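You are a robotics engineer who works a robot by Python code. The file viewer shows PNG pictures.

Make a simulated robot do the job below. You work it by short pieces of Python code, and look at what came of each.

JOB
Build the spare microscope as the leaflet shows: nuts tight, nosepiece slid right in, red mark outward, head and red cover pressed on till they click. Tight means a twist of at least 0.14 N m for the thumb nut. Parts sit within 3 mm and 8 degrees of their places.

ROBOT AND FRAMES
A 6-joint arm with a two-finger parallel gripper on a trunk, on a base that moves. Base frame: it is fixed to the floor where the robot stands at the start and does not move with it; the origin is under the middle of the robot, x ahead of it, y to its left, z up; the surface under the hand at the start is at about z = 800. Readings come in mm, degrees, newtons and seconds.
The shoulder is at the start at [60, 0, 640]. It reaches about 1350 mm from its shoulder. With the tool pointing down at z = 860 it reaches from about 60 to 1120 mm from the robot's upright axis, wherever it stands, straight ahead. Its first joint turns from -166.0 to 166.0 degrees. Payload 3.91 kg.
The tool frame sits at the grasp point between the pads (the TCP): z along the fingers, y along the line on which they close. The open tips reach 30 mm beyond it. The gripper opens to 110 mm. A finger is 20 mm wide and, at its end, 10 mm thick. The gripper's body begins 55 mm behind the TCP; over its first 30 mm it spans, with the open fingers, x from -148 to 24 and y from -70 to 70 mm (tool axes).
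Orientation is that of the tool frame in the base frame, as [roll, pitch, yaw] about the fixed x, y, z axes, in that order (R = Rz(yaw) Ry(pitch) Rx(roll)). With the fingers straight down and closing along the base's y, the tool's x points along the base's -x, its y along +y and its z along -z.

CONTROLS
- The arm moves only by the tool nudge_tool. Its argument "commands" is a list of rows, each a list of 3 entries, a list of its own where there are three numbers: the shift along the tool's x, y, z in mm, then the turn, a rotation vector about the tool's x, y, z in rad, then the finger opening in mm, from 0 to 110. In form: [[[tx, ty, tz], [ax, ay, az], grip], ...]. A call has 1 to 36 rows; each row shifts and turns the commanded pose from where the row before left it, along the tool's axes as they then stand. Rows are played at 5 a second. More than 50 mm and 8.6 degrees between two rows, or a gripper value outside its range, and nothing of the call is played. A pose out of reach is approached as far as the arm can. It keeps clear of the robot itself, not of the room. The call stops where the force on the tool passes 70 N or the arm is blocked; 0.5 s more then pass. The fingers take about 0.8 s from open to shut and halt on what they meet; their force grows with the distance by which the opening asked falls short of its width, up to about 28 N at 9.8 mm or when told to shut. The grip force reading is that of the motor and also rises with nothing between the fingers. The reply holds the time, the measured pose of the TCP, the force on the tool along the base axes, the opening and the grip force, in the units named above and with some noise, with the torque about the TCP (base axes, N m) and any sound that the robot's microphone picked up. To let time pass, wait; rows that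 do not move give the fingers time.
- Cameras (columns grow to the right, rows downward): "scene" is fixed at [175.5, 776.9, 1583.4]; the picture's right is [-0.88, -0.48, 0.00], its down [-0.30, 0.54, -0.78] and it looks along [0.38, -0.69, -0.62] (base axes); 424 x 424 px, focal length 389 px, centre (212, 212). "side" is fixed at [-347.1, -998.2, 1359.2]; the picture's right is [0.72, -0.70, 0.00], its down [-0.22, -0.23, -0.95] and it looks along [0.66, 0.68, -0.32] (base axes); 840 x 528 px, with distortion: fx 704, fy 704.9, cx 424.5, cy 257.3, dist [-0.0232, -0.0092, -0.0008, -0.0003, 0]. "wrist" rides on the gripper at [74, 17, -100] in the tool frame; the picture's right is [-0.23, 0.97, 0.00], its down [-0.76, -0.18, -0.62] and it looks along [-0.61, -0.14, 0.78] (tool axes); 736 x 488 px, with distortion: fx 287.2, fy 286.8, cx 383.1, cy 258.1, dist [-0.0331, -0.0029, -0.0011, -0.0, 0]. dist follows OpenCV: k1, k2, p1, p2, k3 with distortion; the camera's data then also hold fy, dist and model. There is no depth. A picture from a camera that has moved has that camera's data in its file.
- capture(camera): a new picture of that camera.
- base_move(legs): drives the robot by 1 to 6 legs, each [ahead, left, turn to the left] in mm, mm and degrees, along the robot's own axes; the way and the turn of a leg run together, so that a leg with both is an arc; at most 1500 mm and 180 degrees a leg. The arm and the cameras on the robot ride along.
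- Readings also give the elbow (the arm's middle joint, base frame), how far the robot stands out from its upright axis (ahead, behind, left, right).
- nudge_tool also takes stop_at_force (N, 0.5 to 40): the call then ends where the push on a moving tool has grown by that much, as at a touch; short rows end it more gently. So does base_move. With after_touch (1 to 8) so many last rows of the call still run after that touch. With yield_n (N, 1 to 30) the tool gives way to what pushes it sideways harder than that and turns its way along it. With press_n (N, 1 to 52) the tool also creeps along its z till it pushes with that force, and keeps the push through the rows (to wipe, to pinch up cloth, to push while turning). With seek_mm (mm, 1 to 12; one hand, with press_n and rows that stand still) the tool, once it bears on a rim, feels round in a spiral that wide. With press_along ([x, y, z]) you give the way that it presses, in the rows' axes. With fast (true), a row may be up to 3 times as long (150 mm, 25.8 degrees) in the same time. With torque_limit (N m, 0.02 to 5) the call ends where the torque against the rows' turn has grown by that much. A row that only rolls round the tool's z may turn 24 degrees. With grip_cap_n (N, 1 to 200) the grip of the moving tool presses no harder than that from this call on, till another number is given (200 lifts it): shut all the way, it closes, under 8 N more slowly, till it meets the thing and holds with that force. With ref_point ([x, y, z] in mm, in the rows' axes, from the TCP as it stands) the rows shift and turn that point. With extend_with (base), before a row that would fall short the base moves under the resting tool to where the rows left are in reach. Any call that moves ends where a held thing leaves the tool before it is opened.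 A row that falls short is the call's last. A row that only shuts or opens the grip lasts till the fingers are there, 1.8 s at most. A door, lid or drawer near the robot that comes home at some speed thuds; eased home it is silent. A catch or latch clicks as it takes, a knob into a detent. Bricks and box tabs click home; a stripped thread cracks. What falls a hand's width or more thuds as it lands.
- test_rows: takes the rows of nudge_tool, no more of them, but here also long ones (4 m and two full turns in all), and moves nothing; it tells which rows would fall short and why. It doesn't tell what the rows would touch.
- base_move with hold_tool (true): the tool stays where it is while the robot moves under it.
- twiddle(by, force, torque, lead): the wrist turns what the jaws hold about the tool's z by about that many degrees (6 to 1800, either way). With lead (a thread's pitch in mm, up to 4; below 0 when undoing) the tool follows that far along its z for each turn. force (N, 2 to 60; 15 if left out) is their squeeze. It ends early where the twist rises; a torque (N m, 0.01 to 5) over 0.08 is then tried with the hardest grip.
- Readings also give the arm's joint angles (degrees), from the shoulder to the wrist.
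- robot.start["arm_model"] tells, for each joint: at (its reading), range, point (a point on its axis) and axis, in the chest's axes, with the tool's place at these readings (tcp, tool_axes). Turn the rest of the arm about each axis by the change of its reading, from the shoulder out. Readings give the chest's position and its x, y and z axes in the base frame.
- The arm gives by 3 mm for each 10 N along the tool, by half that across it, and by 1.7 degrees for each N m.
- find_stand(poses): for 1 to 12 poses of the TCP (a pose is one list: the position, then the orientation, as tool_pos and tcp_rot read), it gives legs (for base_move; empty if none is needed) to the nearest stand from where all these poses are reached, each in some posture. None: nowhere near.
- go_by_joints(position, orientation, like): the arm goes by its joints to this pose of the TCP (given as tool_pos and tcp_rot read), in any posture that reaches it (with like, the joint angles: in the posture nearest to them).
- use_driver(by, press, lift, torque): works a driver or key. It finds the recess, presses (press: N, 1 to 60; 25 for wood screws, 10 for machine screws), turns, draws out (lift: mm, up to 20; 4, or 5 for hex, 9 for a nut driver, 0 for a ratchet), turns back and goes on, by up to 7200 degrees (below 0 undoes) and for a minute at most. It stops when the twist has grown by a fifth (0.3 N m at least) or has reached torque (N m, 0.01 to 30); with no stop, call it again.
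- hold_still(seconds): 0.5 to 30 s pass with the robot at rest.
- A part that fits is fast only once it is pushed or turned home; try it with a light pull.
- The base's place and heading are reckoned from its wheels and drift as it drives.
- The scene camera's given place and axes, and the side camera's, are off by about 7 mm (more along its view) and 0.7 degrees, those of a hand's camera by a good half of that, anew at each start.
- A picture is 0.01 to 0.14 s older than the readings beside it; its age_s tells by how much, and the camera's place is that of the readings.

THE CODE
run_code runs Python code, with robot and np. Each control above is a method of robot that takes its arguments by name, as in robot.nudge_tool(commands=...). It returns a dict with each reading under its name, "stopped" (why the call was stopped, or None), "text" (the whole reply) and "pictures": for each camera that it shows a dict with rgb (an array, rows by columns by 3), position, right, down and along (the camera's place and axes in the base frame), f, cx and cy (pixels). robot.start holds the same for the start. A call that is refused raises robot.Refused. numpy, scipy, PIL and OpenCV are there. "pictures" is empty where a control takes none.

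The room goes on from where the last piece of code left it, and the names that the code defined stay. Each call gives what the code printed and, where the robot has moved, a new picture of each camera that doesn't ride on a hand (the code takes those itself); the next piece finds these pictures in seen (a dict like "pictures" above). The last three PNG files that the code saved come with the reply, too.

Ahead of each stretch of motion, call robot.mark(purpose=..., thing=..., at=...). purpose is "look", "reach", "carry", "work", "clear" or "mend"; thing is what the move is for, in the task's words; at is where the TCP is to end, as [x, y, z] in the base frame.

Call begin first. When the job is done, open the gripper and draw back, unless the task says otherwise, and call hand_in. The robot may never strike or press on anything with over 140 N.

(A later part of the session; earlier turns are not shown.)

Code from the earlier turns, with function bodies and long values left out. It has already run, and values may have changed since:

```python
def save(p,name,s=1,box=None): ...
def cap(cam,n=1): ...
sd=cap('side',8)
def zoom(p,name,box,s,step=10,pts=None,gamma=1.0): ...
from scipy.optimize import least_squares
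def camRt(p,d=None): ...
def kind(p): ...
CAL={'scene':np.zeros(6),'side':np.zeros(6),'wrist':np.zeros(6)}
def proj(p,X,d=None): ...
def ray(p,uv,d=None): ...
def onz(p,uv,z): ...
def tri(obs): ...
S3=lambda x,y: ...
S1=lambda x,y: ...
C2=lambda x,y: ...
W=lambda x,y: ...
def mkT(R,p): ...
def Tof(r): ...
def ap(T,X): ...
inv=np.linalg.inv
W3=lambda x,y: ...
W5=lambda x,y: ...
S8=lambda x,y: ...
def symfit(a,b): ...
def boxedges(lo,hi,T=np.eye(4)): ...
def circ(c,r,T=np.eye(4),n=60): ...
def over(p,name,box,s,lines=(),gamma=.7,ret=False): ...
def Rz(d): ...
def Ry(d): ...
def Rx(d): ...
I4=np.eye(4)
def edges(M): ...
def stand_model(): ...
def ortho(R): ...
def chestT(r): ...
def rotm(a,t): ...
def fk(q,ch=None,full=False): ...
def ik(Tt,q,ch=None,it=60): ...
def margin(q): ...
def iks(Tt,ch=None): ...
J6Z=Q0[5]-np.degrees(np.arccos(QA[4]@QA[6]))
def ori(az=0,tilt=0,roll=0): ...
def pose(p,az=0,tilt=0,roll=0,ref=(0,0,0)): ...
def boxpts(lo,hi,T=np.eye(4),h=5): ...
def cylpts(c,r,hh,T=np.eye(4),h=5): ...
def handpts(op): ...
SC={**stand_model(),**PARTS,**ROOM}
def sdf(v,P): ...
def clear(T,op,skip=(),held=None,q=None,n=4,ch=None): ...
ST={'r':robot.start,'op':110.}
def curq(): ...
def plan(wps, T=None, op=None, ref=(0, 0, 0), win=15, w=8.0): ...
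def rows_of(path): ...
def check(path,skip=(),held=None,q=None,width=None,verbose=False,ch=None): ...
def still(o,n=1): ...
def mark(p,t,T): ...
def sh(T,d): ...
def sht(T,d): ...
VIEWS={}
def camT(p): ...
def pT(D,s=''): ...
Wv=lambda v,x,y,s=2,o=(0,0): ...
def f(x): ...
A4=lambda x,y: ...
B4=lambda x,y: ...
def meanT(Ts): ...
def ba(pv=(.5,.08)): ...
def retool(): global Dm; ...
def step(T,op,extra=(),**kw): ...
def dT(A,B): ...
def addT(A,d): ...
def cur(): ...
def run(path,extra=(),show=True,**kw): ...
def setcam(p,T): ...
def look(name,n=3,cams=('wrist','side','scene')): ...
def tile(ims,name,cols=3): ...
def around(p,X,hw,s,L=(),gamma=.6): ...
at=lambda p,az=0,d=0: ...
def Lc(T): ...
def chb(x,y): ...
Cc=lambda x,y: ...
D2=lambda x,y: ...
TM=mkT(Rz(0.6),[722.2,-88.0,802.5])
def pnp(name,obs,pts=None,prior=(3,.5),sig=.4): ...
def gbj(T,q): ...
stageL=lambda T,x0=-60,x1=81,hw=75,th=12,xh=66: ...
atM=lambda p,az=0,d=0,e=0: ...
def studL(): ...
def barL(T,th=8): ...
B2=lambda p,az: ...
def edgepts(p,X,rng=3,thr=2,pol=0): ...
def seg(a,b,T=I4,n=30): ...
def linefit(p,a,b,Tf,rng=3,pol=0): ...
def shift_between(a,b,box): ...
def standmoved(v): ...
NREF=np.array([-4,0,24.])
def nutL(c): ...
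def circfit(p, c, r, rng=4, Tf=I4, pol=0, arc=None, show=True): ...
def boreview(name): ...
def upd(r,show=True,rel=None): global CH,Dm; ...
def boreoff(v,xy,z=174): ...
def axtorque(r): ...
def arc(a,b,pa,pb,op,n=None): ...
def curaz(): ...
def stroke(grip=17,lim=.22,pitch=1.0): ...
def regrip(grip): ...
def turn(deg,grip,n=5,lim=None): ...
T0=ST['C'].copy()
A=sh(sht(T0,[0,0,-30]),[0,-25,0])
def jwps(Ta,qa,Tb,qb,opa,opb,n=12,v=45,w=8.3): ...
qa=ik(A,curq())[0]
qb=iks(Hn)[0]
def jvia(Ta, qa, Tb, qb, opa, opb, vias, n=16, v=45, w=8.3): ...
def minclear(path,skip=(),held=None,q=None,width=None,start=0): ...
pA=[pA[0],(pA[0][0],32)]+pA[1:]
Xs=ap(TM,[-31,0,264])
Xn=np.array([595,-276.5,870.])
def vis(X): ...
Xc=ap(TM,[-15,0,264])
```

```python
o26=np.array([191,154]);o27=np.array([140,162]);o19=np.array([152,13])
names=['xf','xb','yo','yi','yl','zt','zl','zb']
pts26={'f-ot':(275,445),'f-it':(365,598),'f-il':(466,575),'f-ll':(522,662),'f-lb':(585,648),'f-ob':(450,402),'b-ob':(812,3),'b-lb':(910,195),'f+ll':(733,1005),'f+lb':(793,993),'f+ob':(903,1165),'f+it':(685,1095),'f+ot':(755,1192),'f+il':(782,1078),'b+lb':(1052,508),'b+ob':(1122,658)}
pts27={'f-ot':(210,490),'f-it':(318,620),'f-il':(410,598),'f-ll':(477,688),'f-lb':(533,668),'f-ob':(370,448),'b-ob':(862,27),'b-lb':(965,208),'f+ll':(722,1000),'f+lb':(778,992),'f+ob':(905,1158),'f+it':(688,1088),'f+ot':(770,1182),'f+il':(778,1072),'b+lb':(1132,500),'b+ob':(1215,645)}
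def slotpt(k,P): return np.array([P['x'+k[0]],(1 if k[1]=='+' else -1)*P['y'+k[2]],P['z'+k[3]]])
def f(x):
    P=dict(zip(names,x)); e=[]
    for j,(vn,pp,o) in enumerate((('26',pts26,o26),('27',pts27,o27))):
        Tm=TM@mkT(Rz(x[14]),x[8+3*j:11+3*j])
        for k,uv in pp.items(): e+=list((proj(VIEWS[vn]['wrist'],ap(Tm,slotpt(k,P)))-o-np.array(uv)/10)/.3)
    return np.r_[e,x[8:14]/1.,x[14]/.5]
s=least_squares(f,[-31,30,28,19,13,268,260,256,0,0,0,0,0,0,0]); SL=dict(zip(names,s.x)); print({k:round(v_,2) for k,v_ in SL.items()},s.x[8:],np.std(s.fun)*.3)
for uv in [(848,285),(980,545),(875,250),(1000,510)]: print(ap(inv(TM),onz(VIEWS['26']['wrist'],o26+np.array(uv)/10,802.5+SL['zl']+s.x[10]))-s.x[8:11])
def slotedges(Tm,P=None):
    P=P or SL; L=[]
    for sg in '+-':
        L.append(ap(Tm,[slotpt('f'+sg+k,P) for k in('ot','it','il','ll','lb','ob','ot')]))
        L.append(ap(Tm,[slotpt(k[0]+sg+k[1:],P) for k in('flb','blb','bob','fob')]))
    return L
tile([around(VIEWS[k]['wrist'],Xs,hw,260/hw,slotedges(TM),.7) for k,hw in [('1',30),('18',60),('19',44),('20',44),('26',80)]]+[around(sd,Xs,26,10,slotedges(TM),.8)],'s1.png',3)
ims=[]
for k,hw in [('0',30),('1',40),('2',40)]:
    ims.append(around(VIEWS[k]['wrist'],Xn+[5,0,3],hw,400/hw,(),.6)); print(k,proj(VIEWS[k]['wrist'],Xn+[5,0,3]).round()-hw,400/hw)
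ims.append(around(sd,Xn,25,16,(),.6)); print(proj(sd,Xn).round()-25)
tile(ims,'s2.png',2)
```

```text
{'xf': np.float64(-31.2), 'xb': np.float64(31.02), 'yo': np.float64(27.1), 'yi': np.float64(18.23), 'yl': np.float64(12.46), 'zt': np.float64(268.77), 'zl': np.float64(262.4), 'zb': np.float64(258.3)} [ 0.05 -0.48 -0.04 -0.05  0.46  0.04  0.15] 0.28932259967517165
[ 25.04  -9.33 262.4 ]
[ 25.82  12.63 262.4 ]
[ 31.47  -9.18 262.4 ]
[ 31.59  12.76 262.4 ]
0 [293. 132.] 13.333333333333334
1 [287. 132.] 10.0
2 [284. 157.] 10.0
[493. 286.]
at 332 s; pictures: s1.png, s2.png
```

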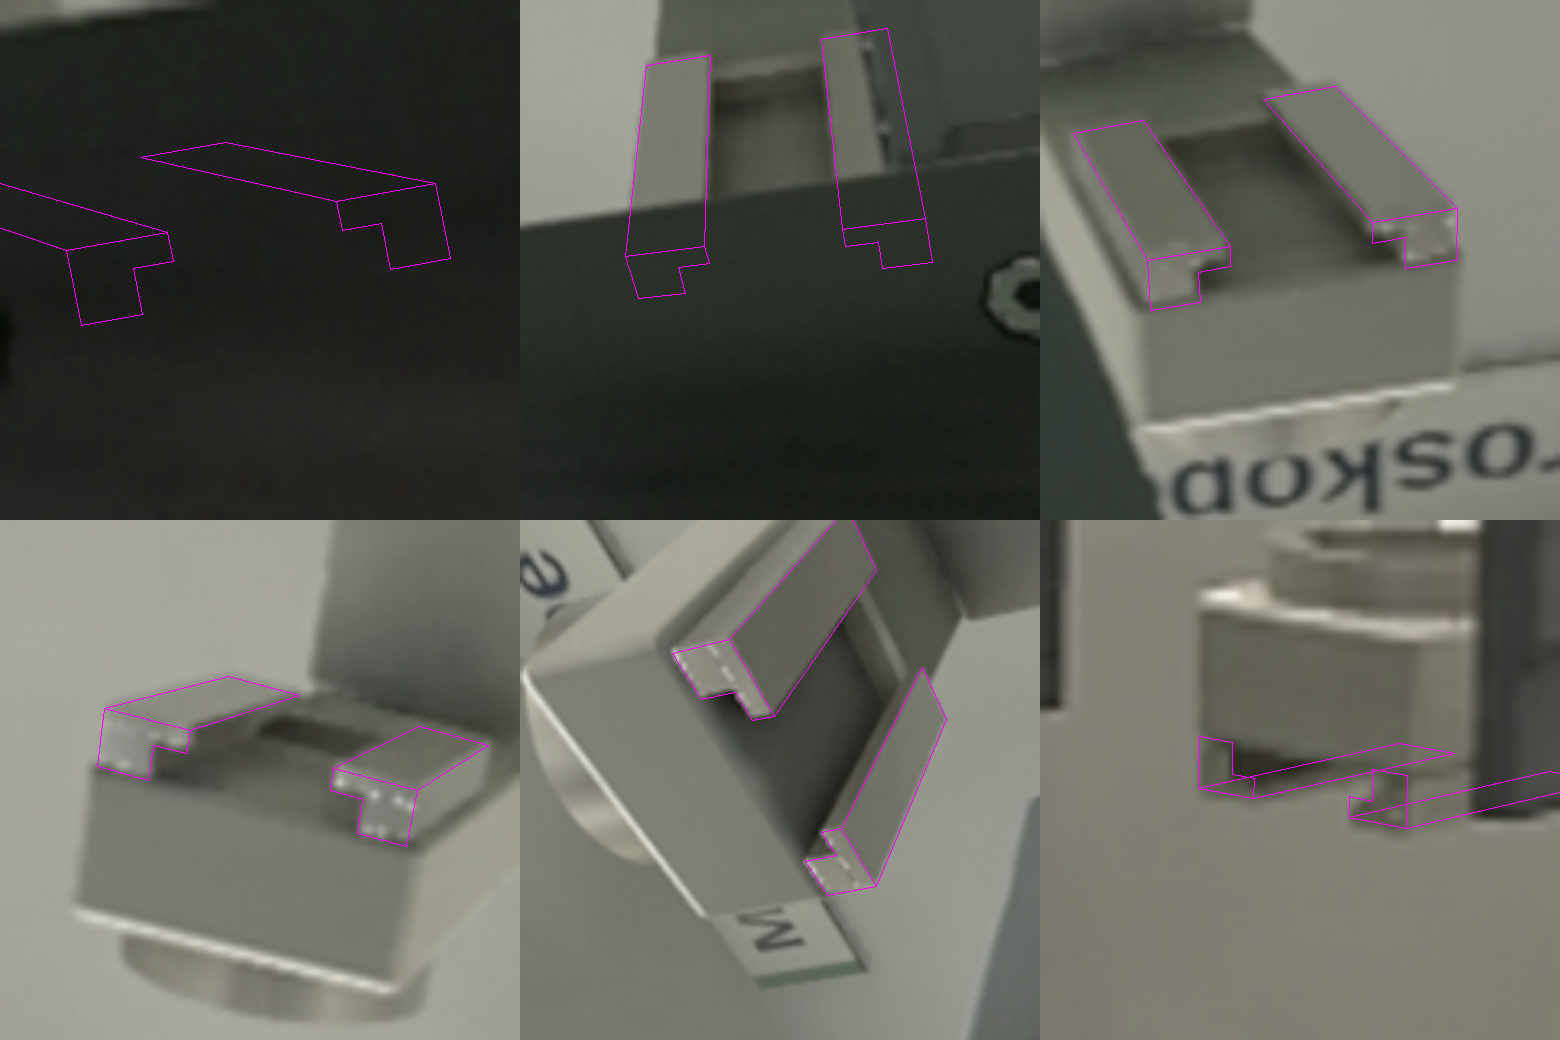

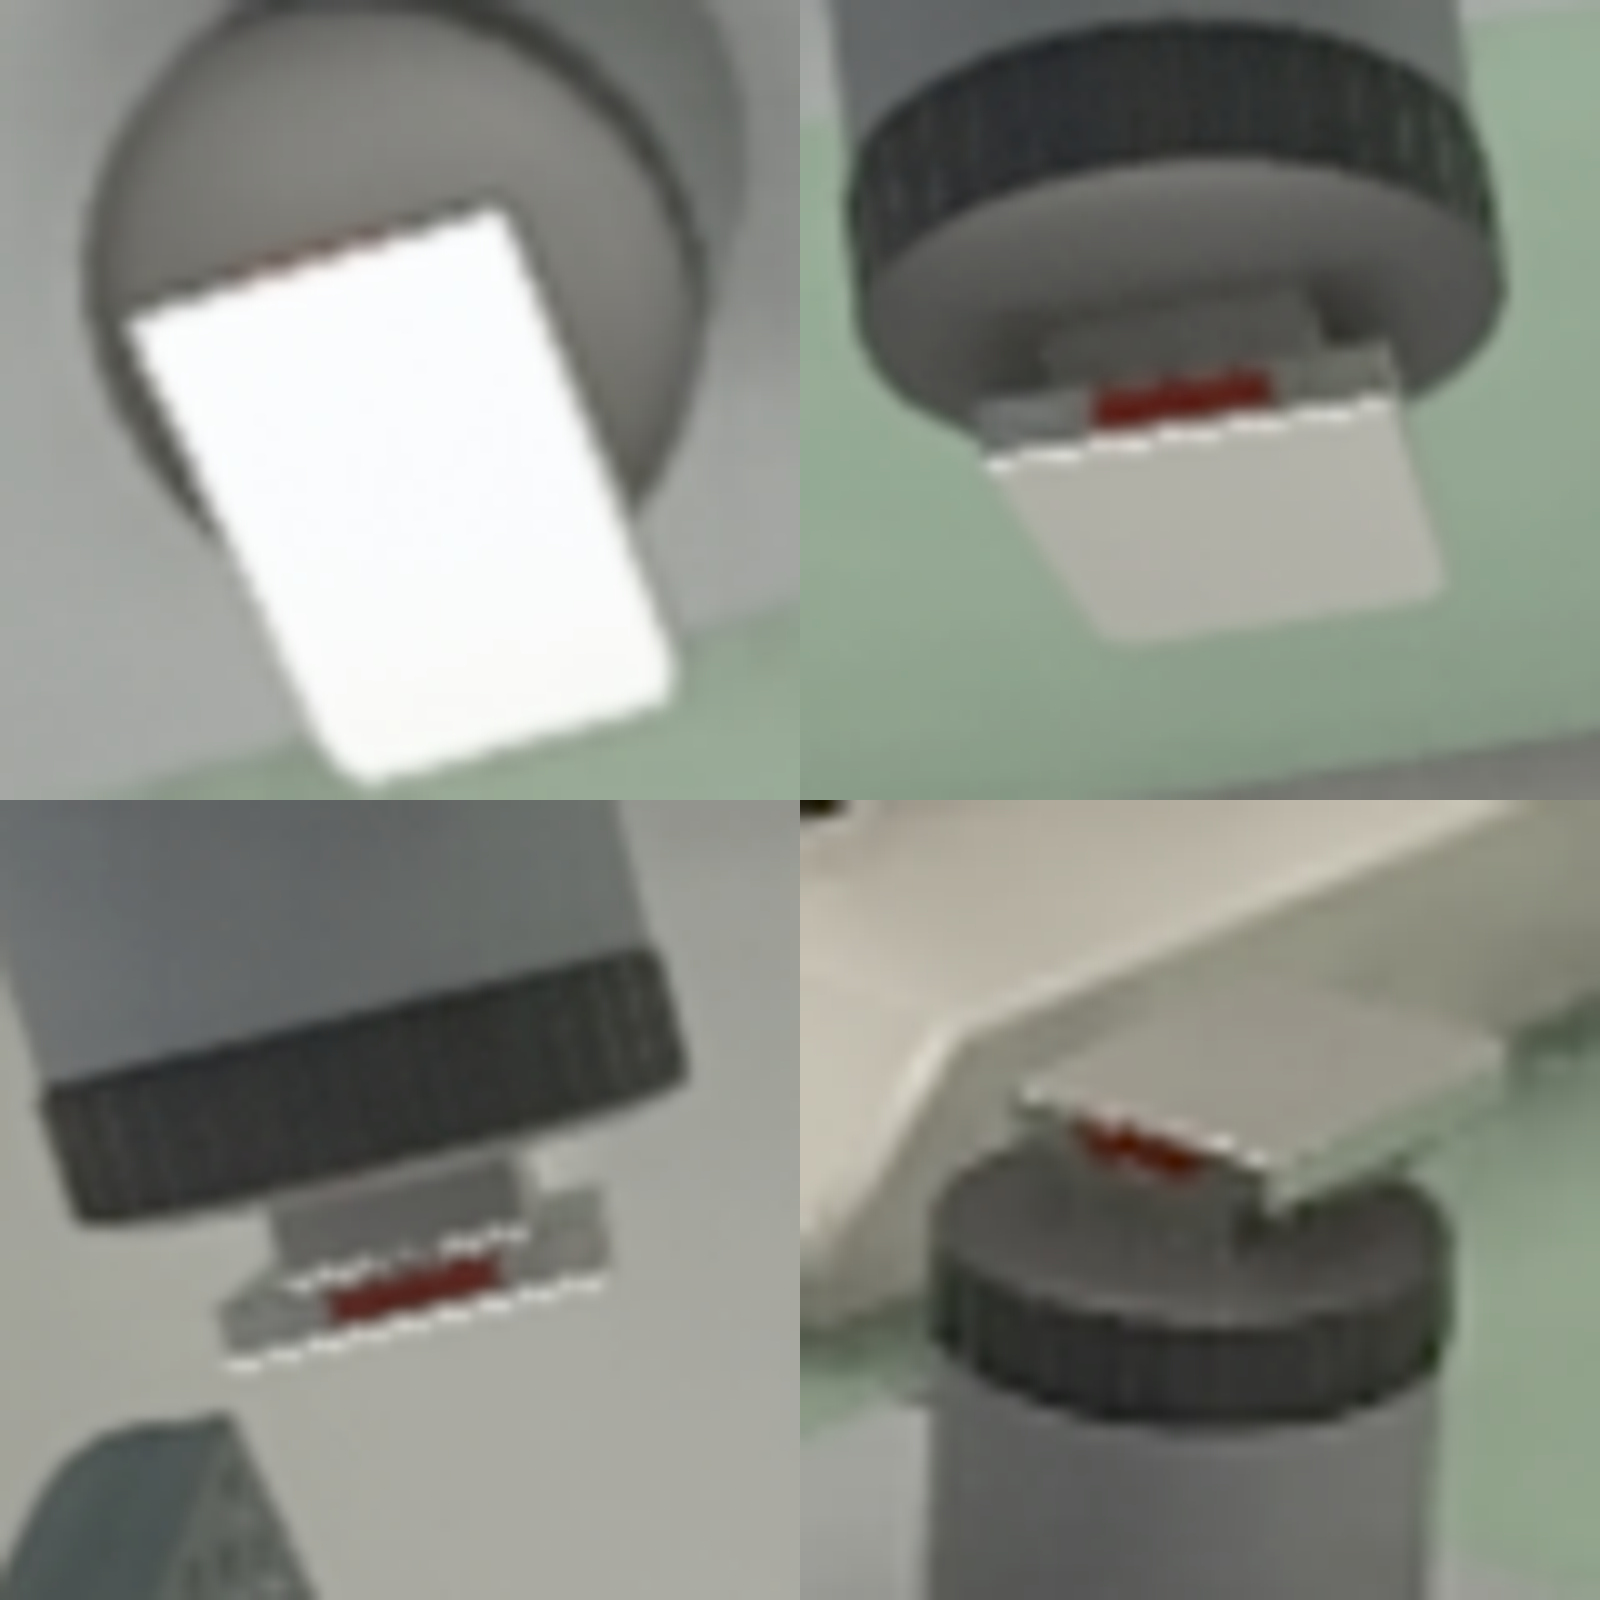

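```python
def efit(pics,fn,x0,sig,rngs=(3,2,1.5),thr=2,show=True):
    x0=np.array(x0,float); x=x0.copy(); sig=np.array(sig,float)
    for rg in rngs:
        D=[]
        for j,p in enumerate(pics):
            D.append([edgepts(p,X,rg,thr) for X in fn(x,j)])
        def f(x):
            e=[]
            for j,p in enumerate(pics):
                for X,(E,n,ok) in zip(fn(x,j),D[j]): e.append((((proj(p,X)-E)*n).sum(1))[ok])
            e=np.concatenate(e)/.3; e=np.sign(e)*np.sqrt(2*np.log1p(e*e/2))
            return np.r_[e*.5,(x-x0)/sig]
        s=least_squares(f,x); x=s.x
    C=np.linalg.inv(s.jac.T@s.jac)
    if show: print('fit',x.round(2),'\n sd',np.sqrt(np.diag(C)).round(2),'n',len(s.fun)-len(x),'med px %.2f'%(np.median(np.abs(s.fun[:-len(x)]))*.6))
    return x
def arcp(c,r,a0,a1,T,n=40):
    a=np.radians(np.linspace(a0,a1,n)); return ap(T,np.asarray(c,float)+np.c_[r*np.cos(a),r*np.sin(a),0*a])
pics=[VIEWS[k]['wrist'] for k in('0','1','2','19')]+[sd]
def fn(x,j):
    T=mkT(Rz(x[3]),x[:3]+x[11+3*j:14+3*j]); L,W,t,xt,R,z1,z2=x[4:11]
    s_=lambda a,b:seg(a,b,T,20)
    top=[s_([-L+2,W,0],[L-5,W,0]),s_([-L+2,-W,0],[L-5,-W,0]),s_([L,-W+4,0],[L,W-4,0])]
    if j==0: return top+[s_([-L,-W+2,0],[-L,W-2,0])]
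    if j==1: return top+[arcp([xt,0,z1],R,75,285,T,60),arcp([xt,0,z2],R,105,250,T)]
    if j==2: return [arcp([xt,0,z1],R,95,260,T),arcp([xt,0,z2],R,105,250,T)]
    if j==3: return top+[s_([-L,-W+2,-t],[-L,-13,-t]),s_([-L+2,W,-t],[L-5,W,-t]),s_([-L,-W,-1],[-L,-W,-t+1])[::3],s_([-L,W,-1],[-L,W,-t+1])[::3],arcp([xt,0,z1],R,45,290,T,80),arcp([xt,0,z2],R,80,230,T)]
    if j==4: return [arcp([xt,0,z1],R,110,320,T,60),arcp([xt,0,z2],R,140,300,T)]
x0=[607.5,-275.5,883.2,2.6,24.5,17.8,6,-12.5,30,-16,-30]+[0]*15
xN=efit(pics,fn,x0,[3,3,3,3,2,1,1,3,2,3,3]+[.8]*15)
TNp=mkT(Rz(xN[3]),xN[:3]); NP=dict(zip(['L','W','t','xt','R','z1','z2'],xN[4:11]))
def noseedges(T,P=None):
    P=P or NP
    return boxedges([-P['L'],-P['W'],-P['t']],[P['L'],P['W'],0],T)+[circ([P['xt'],0,P['z1']],P['R'],T),circ([P['xt'],0,P['z2']],P['R'],T)]
tile([around(p,Xn+[5,0,0],hw,260/hw,noseedges(sh(TNp,xN[11+3*j:14+3*j])),.6) for j,(p,hw) in enumerate(zip(pics,(34,44,44,70,25)))],'s1.png',3)
```

```text
fit [ 607.59 -275.55  882.85    2.72   24.16   17.89    5.34  -13.75   28.84  -14.67  -27.45   -0.16    0.31    0.18    0.81    0.12    0.24    0.16
    0.38   -0.12   -0.84   -0.82   -0.45    0.04    0.      0.13] 
 sd [0.62 0.4  0.43 0.24 0.12 0.08 0.08 0.22 0.11 0.09 0.12 0.57 0.45 0.74 0.59 0.4  0.45 0.76 0.55 0.45 0.52 0.49 0.41 0.66 0.62 0.49] n 640 med px 0.10
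at 332 s; pictures: s1.png
```

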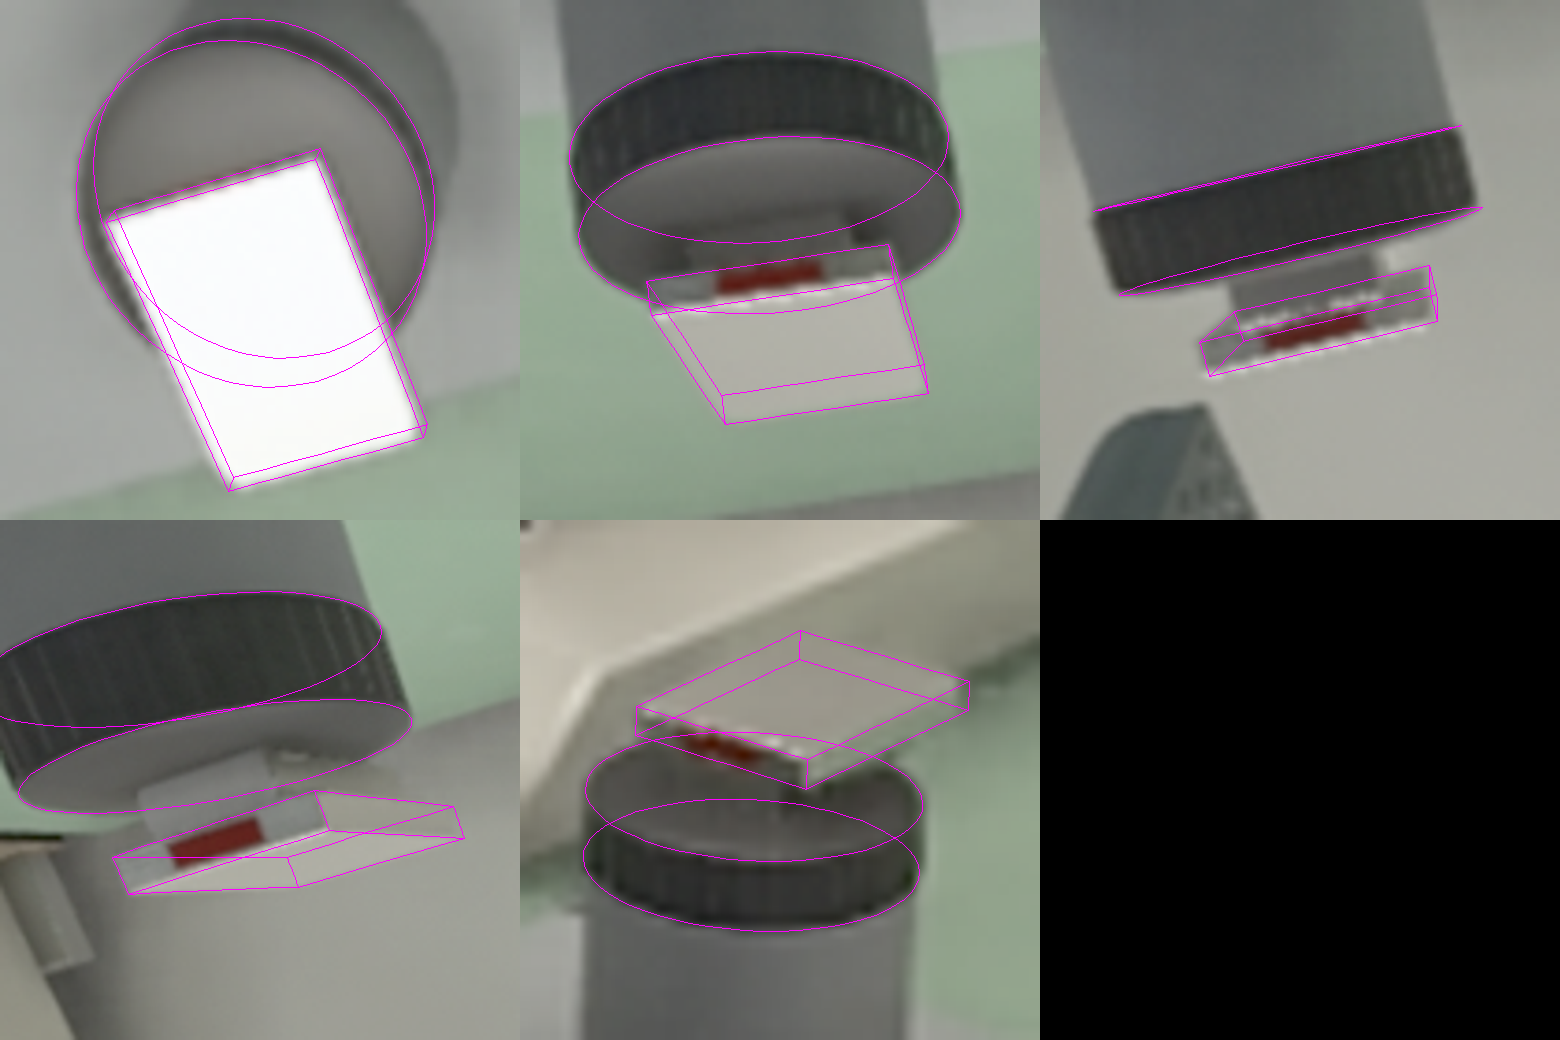

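```python
def silh(p,c,r,z0,z1,T=I4,n=20):
    # silhouette lines of an upright cylinder (axis z of T)
    t=ap(inv(T),camRt(p,CAL[kind(p)])[1]); d=t[:2]-np.array(c[:2]); a=np.arctan2(d[1],d[0]); b=np.arccos(r/np.linalg.norm(d))
    return [seg([c[0]+r*np.cos(a+s*b),c[1]+r*np.sin(a+s*b),z0],[c[0]+r*np.cos(a+s*b),c[1]+r*np.sin(a+s*b),z1],T,n) for s in(1,-1)]
for j in (1,2,3):
    T=sh(TNp,xN[11+3*j:14+3*j])
    efit([pics[j]],lambda x,_:silh(pics[j],[NP['xt'],x[0]],x[1],-31,-50,T)+silh(pics[j],[NP['xt'],x[2]],x[3],-17,-26,T),[0,28,0,29],[2,2,2,2])
pp=[VIEWS[k]['wrist'] for k in('19','20','26','27')]
tile([around(p,Xs,hw,400/hw,boxedges([-32,-29,268.6],[90,29,296.6],TM),.7) for p,hw in zip(pp,(44,44,80,80))],'s1.png',2)
for T_ in (55,60,62,65):
    Tp=pose(ap(TNp,[NP['xt'],0,-21.1]),2.7,T_,0,[-3.4,0,21]); Gt=inv(Tp)@TNp
    print(T_,[q.round(0) for q in iks(Tp)],clear(Tp,72,('nose','noseH','nose2')))
    for x in(-70,1): 
        Ti=TM@mkT(np.eye(3),[x,0,268.3])@inv(Gt); print('   ',[q.round(0) for q in iks(Ti)],clear(Ti,57))
print(J6Z,curq())
```

```text
fit [ 0.08 28.31  0.06 29.13] 
 sd [0.09 0.09 0.09 0.09] n 80 med px 0.10
fit [-0.64 28.27 -0.58 29.03] 
 sd [0.09 0.09 0.09 0.09] n 80 med px 0.08
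fit [ 0.01 28.26 -0.02 29.12] 
 sd [0.06 0.05 0.06 0.05] n 79 med px 0.10
55 [array([ 21.,  -5.,   0., 126.,  74.,  20., -87.]), array([  21.,   -5.,    0.,  126., -106.,  -20.,   93.])] [(38.1, 'fL', 'tray'), (38.1, 'fR', 'tray'), (42.1, 'cam', 'collH'), (43.6, 'fL', 'table')]
    [array([ -2.,  -9.,   0., 110.,  -3.,  24.,   4.]), array([  -2.,   -9.,    0.,  110.,  177.,  -24., -176.])] [(42.5, 'fL', 'railL'), (42.5, 'fR', 'railR'), (46.4, 'fL', 'arm'), (46.4, 'fR', 'arm')]
    [array([ -2.,  -2.,   0., 103.,  -3.,  24.,   3.]), array([  -2.,   -2.,    0.,  103.,  177.,  -24., -177.])] [(-1.5, 'fL', 'railL'), (-1.5, 'fR', 'railR'), (1.1, 'fL', 'arm'), (1.1, 'fR', 'arm')]
60 [array([  22.,   -5.,    0.,  128.,   93.,   21., -106.]), array([ 22.,  -5.,   0., 128., -87., -21.,  74.])] [(30.4, 'cam', 'collH'), (33.0, 'cam', 'tray'), (36.0, 'cam', 'table'), (38.1, 'fL', 'tray')]
    [array([ -2., -10.,   0., 112.,  -4.,  18.,   5.]), array([  -2.,  -10.,    0.,  112.,  176.,  -18., -175.])] [(42.3, 'fL', 'railL'), (42.3, 'fR', 'railR'), (46.0, 'fL', 'arm'), (46.0, 'fR', 'arm')]
    [array([ -2.,  -3.,   0., 105.,  -4.,  17.,   4.]), array([  -2.,   -3.,    0.,  105.,  176.,  -17., -176.])] [(-1.5, 'fL', 'railL'), (-1.5, 'fR', 'railR'), (2.6, 'fL', 'arm'), (2.6, 'fR', 'arm')]
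62 [array([  22.,   -5.,    0.,  129.,  100.,   22., -113.]), array([ 22.,  -5.,   0., 129., -80., -22.,  67.])] [(25.7, 'cam', 'collH'), (27.8, 'cam', 'tray'), (30.3, 'cam', 'table'), (38.2, 'fL', 'tray')]
    [array([ -2., -10.,   0., 113.,  -5.,  15.,   6.]), array([  -2.,  -10.,    0.,  113.,  175.,  -15., -174.])] [(42.3, 'fL', 'railL'), (42.3, 'fR', 'railR'), (45.9, 'fL', 'arm'), (45.9, 'fR', 'arm')]
    [array([ -2.,  -3.,   0., 106.,  -5.,  15.,   5.]), array([  -2.,   -3.,    0.,  106.,  175.,  -15., -175.])] [(-1.5, 'fL', 'railL'), (-1.5, 'fR', 'railR'), (3.3, 'fL', 'arm'), (3.3, 'fR', 'arm')]
65 [array([  22.,   -5.,    0.,  130.,  110.,   24., -122.]), array([ 22.,  -5.,   0., 130., -70., -24.,  58.])] [(18.7, 'cam', 'collH'), (19.7, 'cam', 'tray'), (21.7, 'cam', 'table'), (38.3, 'fL', 'tray')]
    [array([ -2., -10.,   0., 115.,  -7.,  11.,   8.]), array([  -2.,  -10.,    0.,  114.,  173.,  -11., -172.])] [(42.3, 'fL', 'railL'), (42.3, 'fR', 'railR'), (45.8, 'fL', 'arm'), (45.8, 'fR', 'arm')]
    [array([ -2.,  -4.,   0., 108.,  -7.,  11.,   7.]), array([  -2.,   -4.,    0.,  108.,  173.,  -11., -173.])] [(-1.5, 'fL', 'railL'), (-1.5, 'fR', 'railR'), (4.6, 'fL', 'arm'), (4.6, 'fR', 'arm')]
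-9.418907100666729e-05 [-14.   20.3   0.   75.6 -34.9  77.7 -96.9]
at 332 s; pictures: s1.png
```

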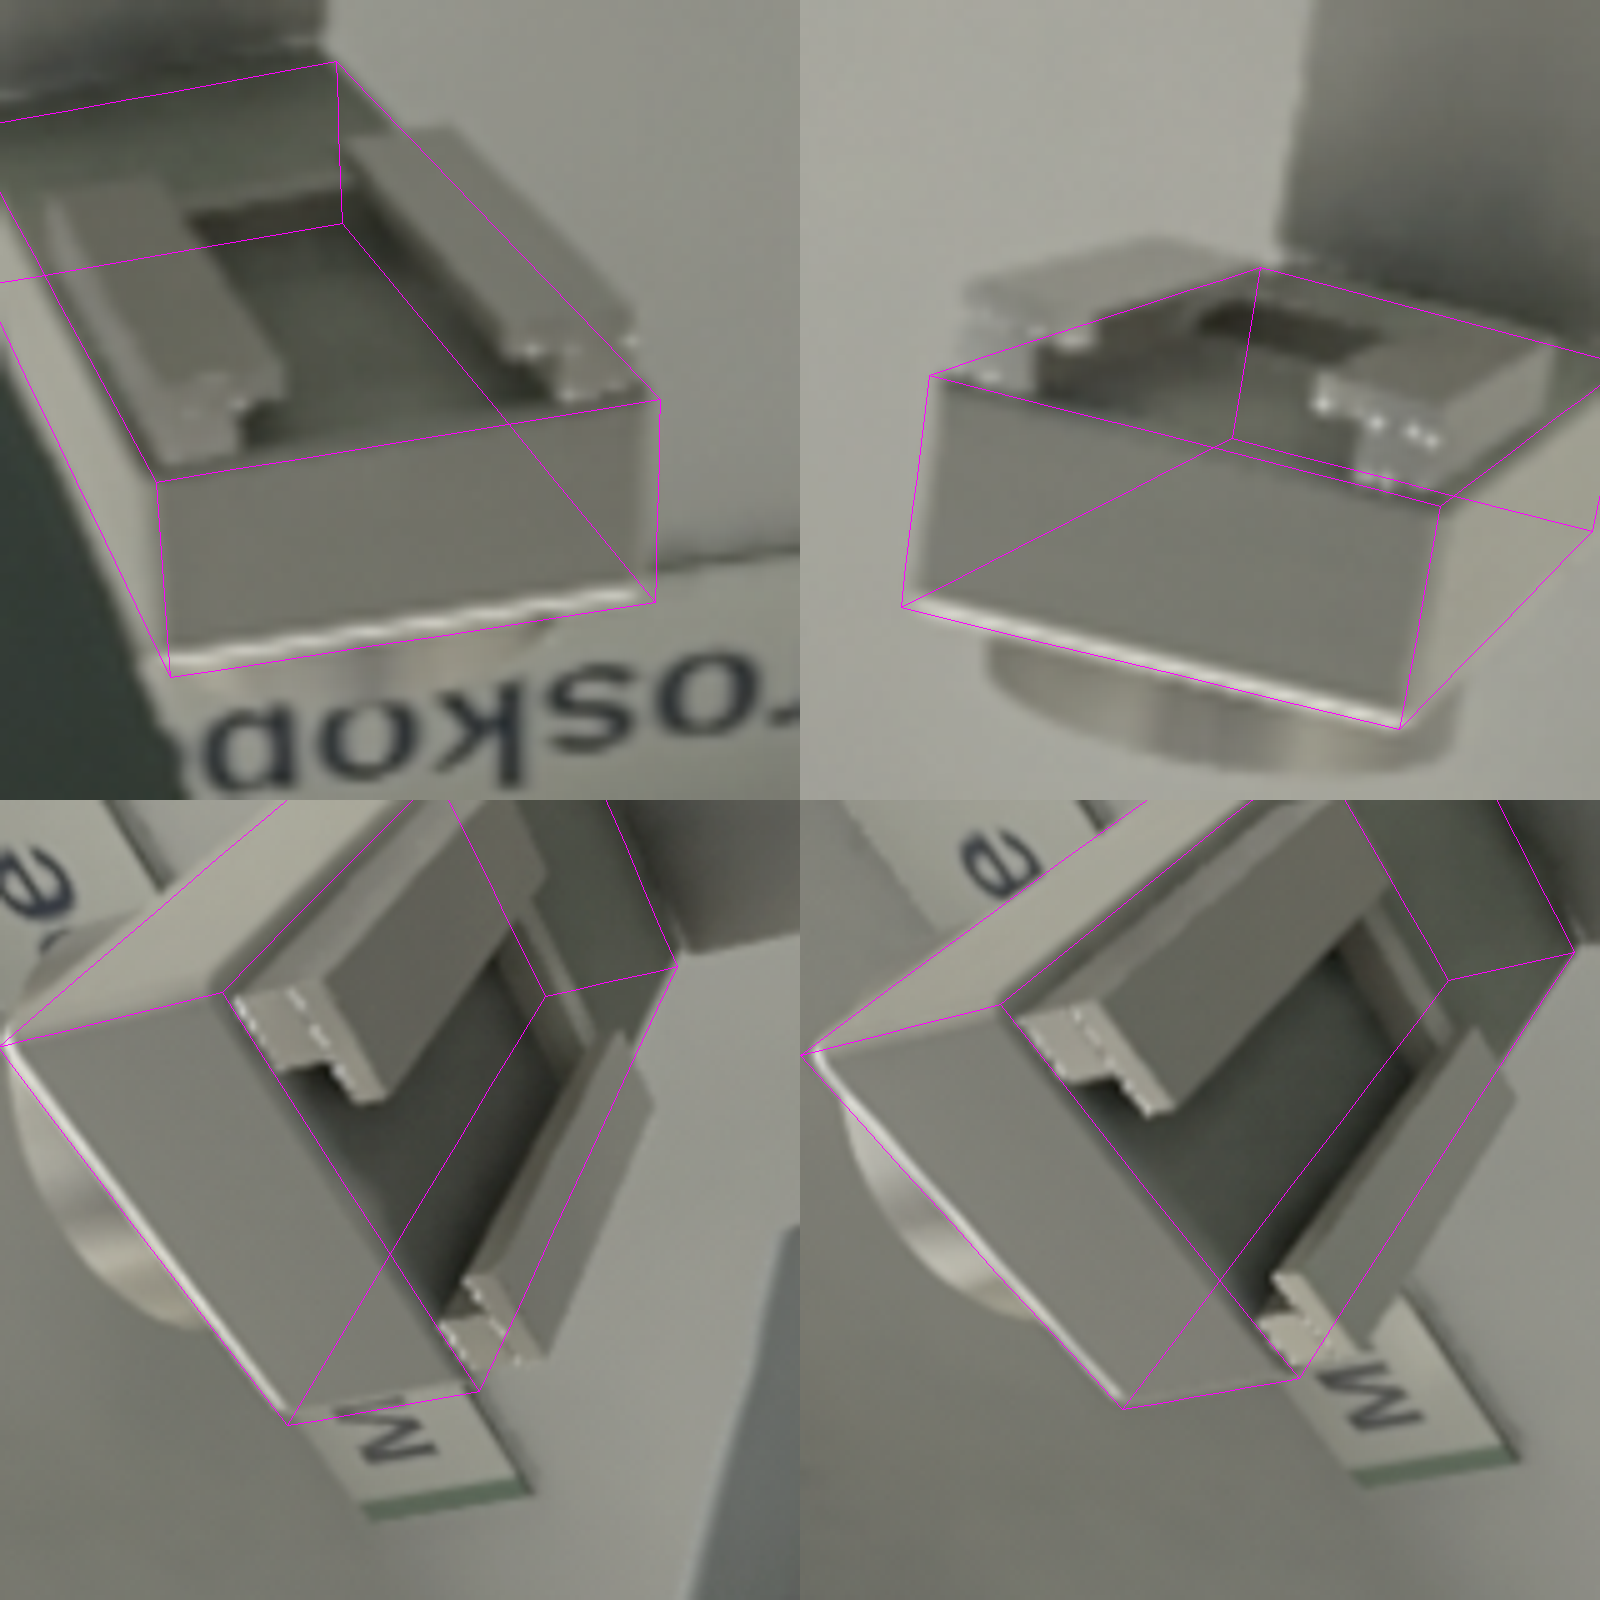

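```python
SC['arm']=('b',np.array([-32,-29,268.6]),SC['arm'][2]*[1,0,0]+[0,29,296.6],TM)
SC['railL']=('b',np.array([-31.2,12.5,258.3]),np.array([31,27.1,268.6]),TM); SC['railR']=('b',np.array([-31.2,-27.1,258.3]),np.array([31,-12.5,268.6]),TM)
TREF=np.array([-4.2,0,20.])
Tp=pose(ap(TNp,[NP['xt'],0,-21.1]),2.7,60,0,TREF)
Hp=sh(Tp,[-75,-3,55]); Hp2=sh(Tp,[-34,-1.6,18])
T0=ST['C'].copy(); A=sh(sht(T0,[0,0,-28]),[-22,8,0]); qa=ik(A,curq())[0]; qb=iks(Hp)[0]; print(qa,qb)
pA=plan([(A,36,24)]+jvia(A,qa,Hp,qb,36,76,[(.28,[610,25,1040]),(.62,[505,-130,985])],w=8.3)+[(Hp2,76,25)],T=T0,op=32,ref=NREF)
pA=[pA[0],(pA[0][0],32)]+pA[1:]
check(pA[1:],skip=('nutL',),verbose=True); print(minclear(pA[:-4],('nutL',),start=5))
```

```text
Traceback (most recent call last):
  File "code112", line 1, in <module>
    SC['arm']=('b',np.array([-32,-29,268.6]),SC['arm'][2]*[1,0,0]+[0,29,296.6],TM)
                                             ~~~~~~~~~~~~^~~~~~~~
TypeError: can't multiply sequence by non-int of type 'list'
at 332 s; pictures: none, as the robot has not moved
```

```python
print(SC['arm'][:3])
SC['arm']=('b',np.array([-32,-29,268.6]),np.array([SC['arm'][2][0],29,296.6]),TM)
SC['railL']=('b',np.array([-31.2,12.5,258.3]),np.array([31,27.1,268.6]),TM); SC['railR']=('b',np.array([-31.2,-27.1,258.3]),np.array([31,-12.5,268.6]),TM)
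TREF=np.array([-4.2,0,20.])
Tp=pose(ap(TNp,[NP['xt'],0,-21.1]),2.7,60,0,TREF)
Hp=sh(Tp,[-75,-3,55]); Hp2=sh(Tp,[-34,-1.6,18])
T0=ST['C'].copy(); A=sh(sht(T0,[0,0,-28]),[-22,8,0]); qa=ik(A,curq())[0]; qb=iks(Hp)[0]; print(qa,qb)
pA=plan([(A,36,24)]+jvia(A,qa,Hp,qb,36,76,[(.28,[610,25,1040]),(.62,[505,-130,985])],w=8.3)+[(Hp2,76,25)],T=T0,op=32,ref=NREF)
pA=[pA[0],(pA[0][0],32)]+pA[1:]
check(pA[1:],skip=('nutL',),verbose=True); print(minclear(pA[:-4],('nutL',),start=5))
```

```text
('b', [-31, -30, 268], [135, 30, 297])
[-16.18  18.39   0.    76.14 -34.88  80.18 -95.7 ] [ 25.87 -14.14   0.   130.36  75.14  25.4  -88.69]
0 [783. -18. 998.] [-14.  21.   0.  75. -35.  78. -97.] [(4.6, 'fR', 'bar'), (5.1, 'fL', 'bar')]
1 [ 778.  -14. 1003.] [-14.  20.   0.  75. -35.  78. -96.] [(7.7, 'fR', 'bar'), (10.5, 'fR', 'studL')]
2 [ 764.   -3. 1014.] [-15.  19.   0.  76. -35.  79. -96.] [(17.7, 'fR', 'studL'), (21.1, 'fR', 'bar')]
3 [ 741.    9. 1024.] [-16.  17.   0.  77. -32.  80. -95.] [(36.8, 'fL', 'stage'), (37.0, 'fR', 'studL')]
4 [ 709.   20. 1031.] [-16.  14.   0.  80. -26.  80. -93.] [(45.7, 'fL', 'stage'), (56.3, 'cam', 'hring')]
5 [ 676.   28. 1036.] [-16.  11.   0.  83. -19.  78. -90.] [(54.0, 'fL', 'stage'), (62.4, 'cam', 'arm')]
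6 [ 645.   31. 1040.] [-15.   7.   0.  86. -13.  76. -88.] []
7 [ 616.   25. 1040.] [-14.   3.   0.  90.  -7.  73. -85.] []
8 [ 590.   12. 1036.] [-11.  -0.   0.  95.  -2.  69. -84.] []
9 [ 568.   -9. 1030.] [ -8.  -4.   0.  99.   4.  65. -83.] []
10 [ 549.  -34. 1021.] [ -4.  -7.   0. 104.  10.  61. -84.] []
11 [ 532.  -63. 1010.] [  0.  -9.   0. 108.  16.  58. -85.] []
12 [518. -93. 999.] [  5. -11.   0. 112.  23.  54. -87.] []
13 [ 508. -121.  988.] [  9. -13.   0. 116.  29.  51. -88.] []
14 [ 501. -147.  978.] [ 13. -14.   0. 118.  36.  49. -90.] []
15 [ 496. -170.  969.] [ 17. -15.   0. 121.  42.  46. -91.] []
16 [ 494. -192.  960.] [ 20. -15.   0. 123.  48.  43. -91.] []
17 [ 493. -212.  952.] [ 22. -15.   0. 125.  53.  40. -91.] []
18 [ 494. -231.  944.] [ 24. -15.   0. 127.  59.  37. -91.] []
19 [ 495. -249.  937.] [ 25. -15.   0. 128.  64.  33. -90.] []
20 [ 497. -265.  930.] [ 25. -15.   0. 129.  70.  29. -89.] []
21 [ 503. -277.  921.] [ 26. -14.   0. 130.  75.  26. -90.] []
22 [ 518. -279.  906.] [ 25. -12.   0. 130.  80.  24. -94.] [(40.9, 'fR', 'nose'), (41.5, 'fL', 'nose')]
23 [ 534. -279.  892.] [ 24. -10.   0. 130.  85.  23. -98.] [(23.6, 'fR', 'nose'), (24.2, 'fL', 'nose')]
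24 [ 540. -279.  886.] [  23.   -9.    0.  130.   87.   22. -100.] [(17.8, 'fR', 'nose'), (18.4, 'fL', 'nose')]
rows 24 ikerr 0.0001 jointmargin 17 maxdq 7 qend [  23.   -9.    0.  130.   87.   22. -100.] [(4.6, 0, 'fR', 'bar'), (5.1, 0, 'fL', 'bar'), (6.4, 0, 'fL', 'clipL'), (10.5, 1, 'fR', 'studL'), (12.4, 0, 'fL', 'stage'), (12.5, 0, 'fR', 'stage')]
(45.7, 'fL', 'stage', 5)
at 332 s; pictures: none, as the robot has not moved
```

```python
mark('clear','second thumb nut',pA[4][0]); r=run(pA[:2]); print('tq',axtorque(r))
mark('reach','nosepiece',Tp); r=run(pA[1:])
v=look('55'); w=v['wrist']
around(w,Xn,100,8,noseedges(TNp),.6).save('s1.png')
```

```text
t 332.7 pos [783.1 -18.7 997. ] meas-cmd [ 0.04 -0.1  -1.08 -0.01  0.29 -0.33] F [0.3, -0.4, 0.5] M [0.0, 0.0, -0.01] op 31.6 0.0 stop: None {'mean force': [0.32, 0.2, -0.75]}
tq -0.010732020428059392
t 338.0 pos [ 539.1 -280.4  884.8] meas-cmd [-1.39 -1.98 -1.48 -0.19  0.16 -0.04] F [0.8, 0.1, -0.4] M [0.02, -0.03, -0.03] op 75.6 0.1 stop: None {}
at 338 s; pictures: scene, side, s1.png
```

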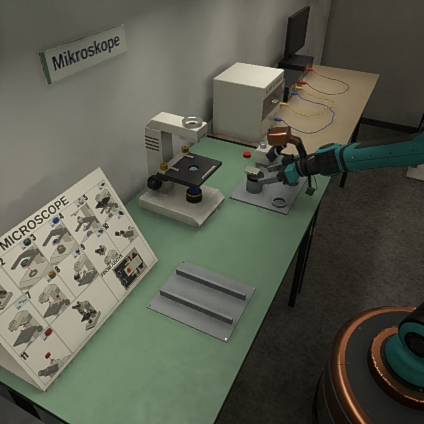

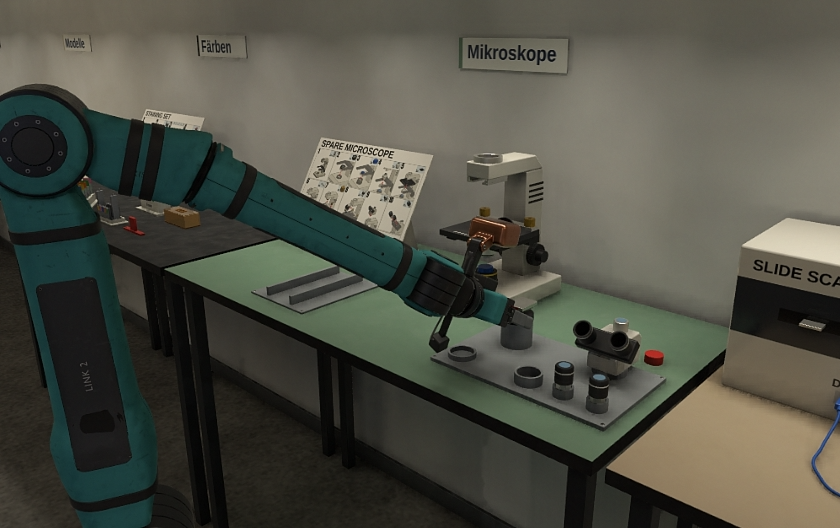

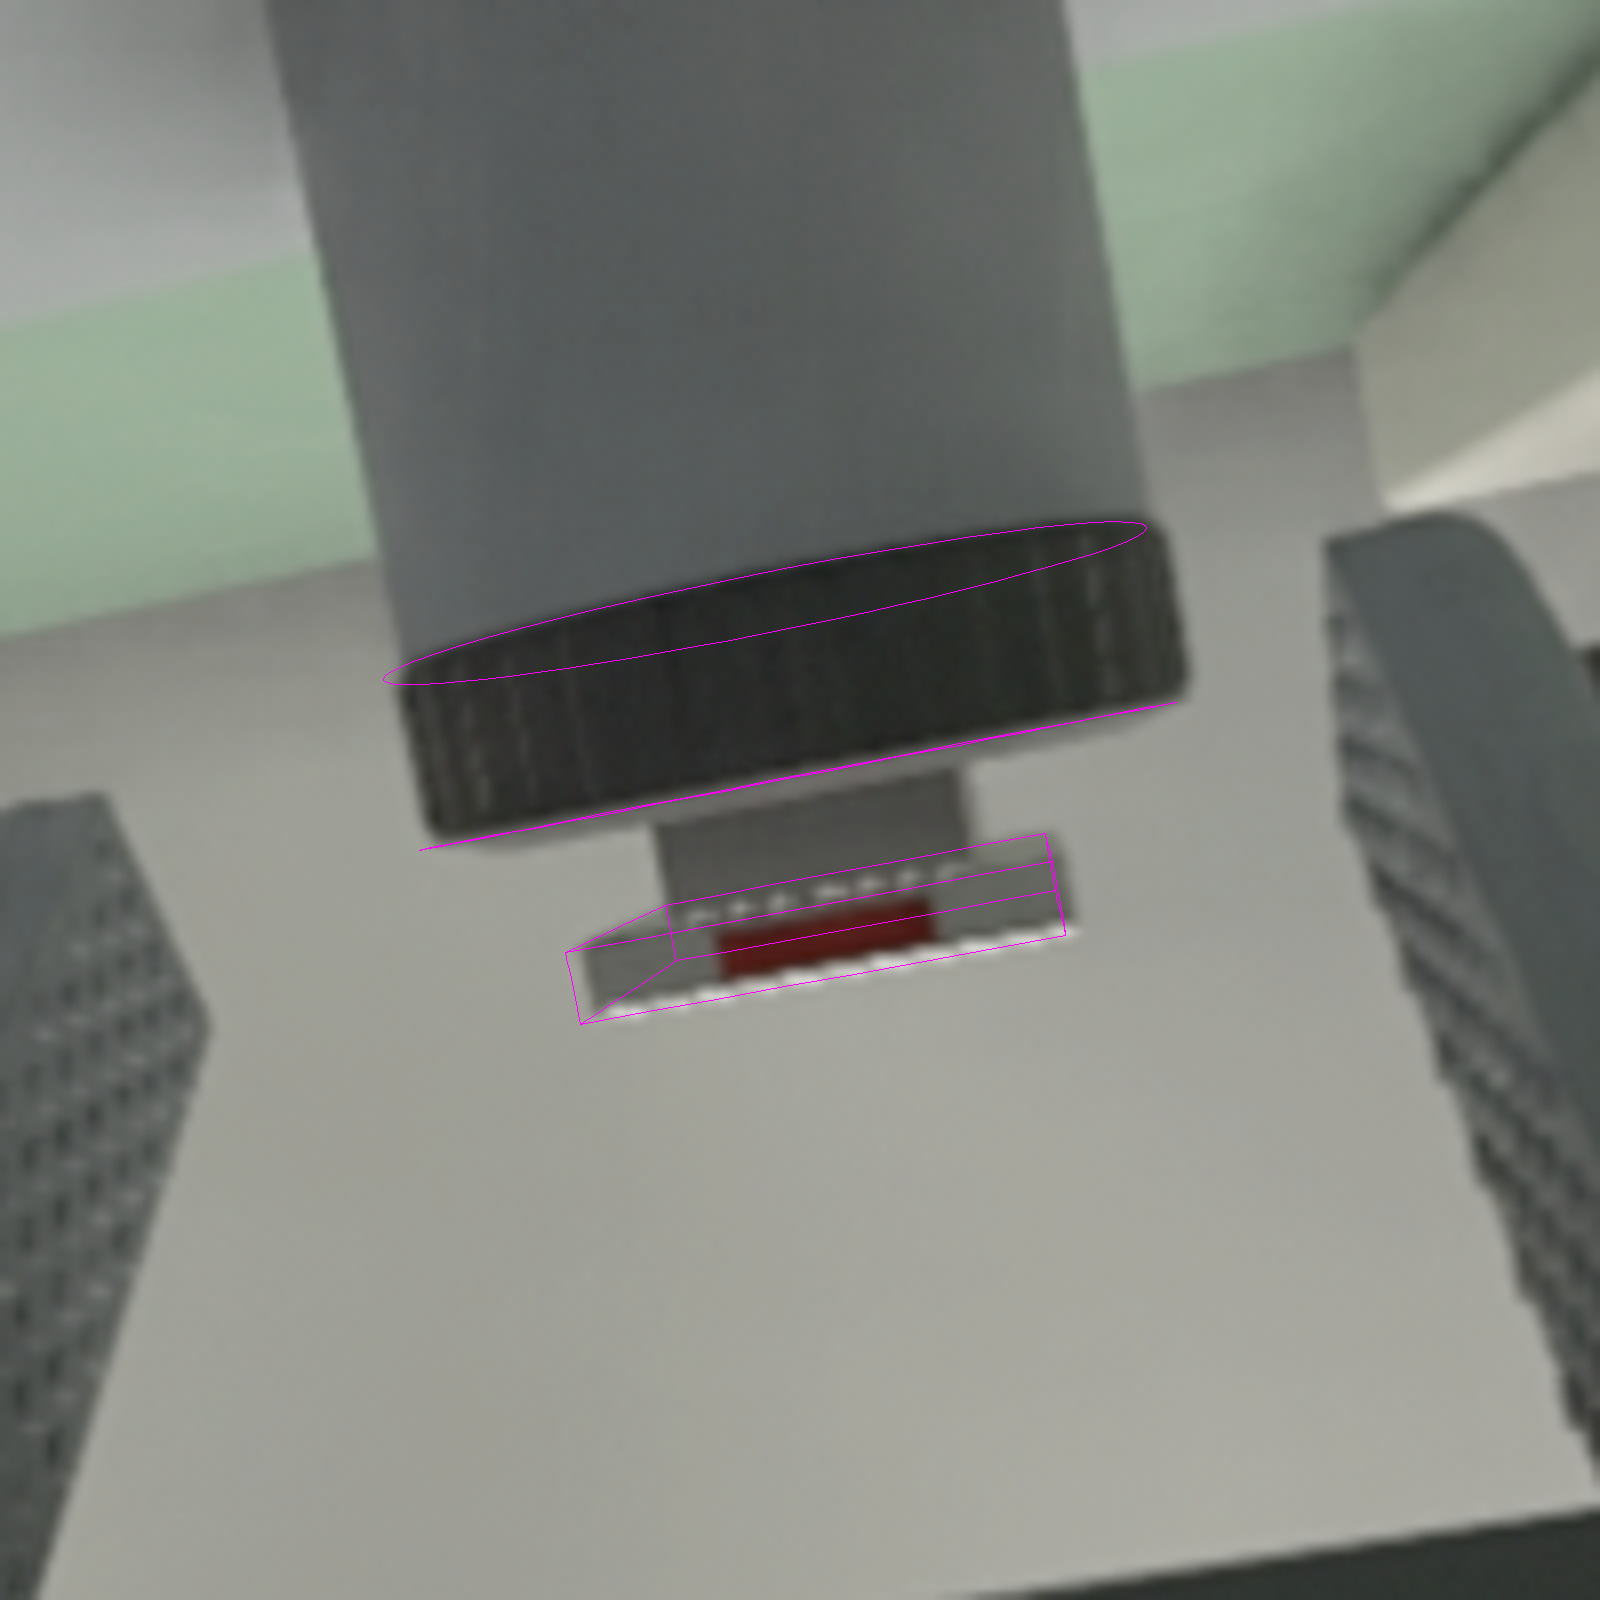

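```python
NP['R']=29.05
def nosecurves(p,T,full=True):
    L,W,t,xt,R,z1,z2=[NP[k] for k in('L','W','t','xt','R','z1','z2')]
    return [arcp([xt,0,z1],R-.2,110,245,T),arcp([xt,0,z2],R-.2,110,245,T),seg([-L,-W,-1.2],[-L,-W,-t+.8],T,8),seg([-L,W,-1.2],[-L,W,-t+.8],T,8)]+(silh(p,[xt,0],R,-17,-26,T) if full else [])
x=efit([w],lambda x,j:nosecurves(w,sh(TNp,x)),[0,1,0],[2,2,2])
TNc=sh(TNp,x); Tp=pose(ap(TNc,[NP['xt'],0,-21.1]),2.7,60,0,TREF)
p=plan([(Tp,70,14)],win=10); check(p,skip=())
r=run(p); v=look('56'); w=v['wrist']; x=efit([w],lambda x,j:nosecurves(w,sh(TNp,x),False),x,[1,2,2]); TNc=sh(TNp,x)
print(ap(inv(cur())@TNc,[NP['xt'],0,-21.1]))
tile([around(w,Xn,100,4,noseedges(TNc),.6),around(v['side'],Xn,40,10,(),.7)],'s1.png',2)
```

```text
fit [-0.49  1.09 -0.16] 
 sd [0.3  0.05 0.04] n 136 med px 0.10
rows 4 ikerr 0.0001 jointmargin 17 maxdq 2 qend [  21.   -5.    0.  128.   93.   21. -106.] [(3.5, 4, 'fR', 'nose'), (4.5, 4, 'fR', 'noseH'), (6.5, 3, 'fL', 'nose'), (7.5, 4, 'fL', 'noseH'), (15.8, 4, 'fR', 'nose2'), (18.7, 4, 'fL', 'nose2')]
t 339.7 pos [ 574.6 -276.2  868. ] meas-cmd [-0.67 -1.92 -1.35 -0.1   0.04 -0.06] F [-0.4, 0.0, 0.4] M [-0.01, 0.0, 0.02] op 69.4 0.1 stop: None {}
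fit [-0.6  -0.43 -0.24] 
 sd [0.32 0.08 0.04] n 96 med px 0.10
[-3.66 -1.35 19.39]
at 340 s; pictures: scene, side, s1.png
```

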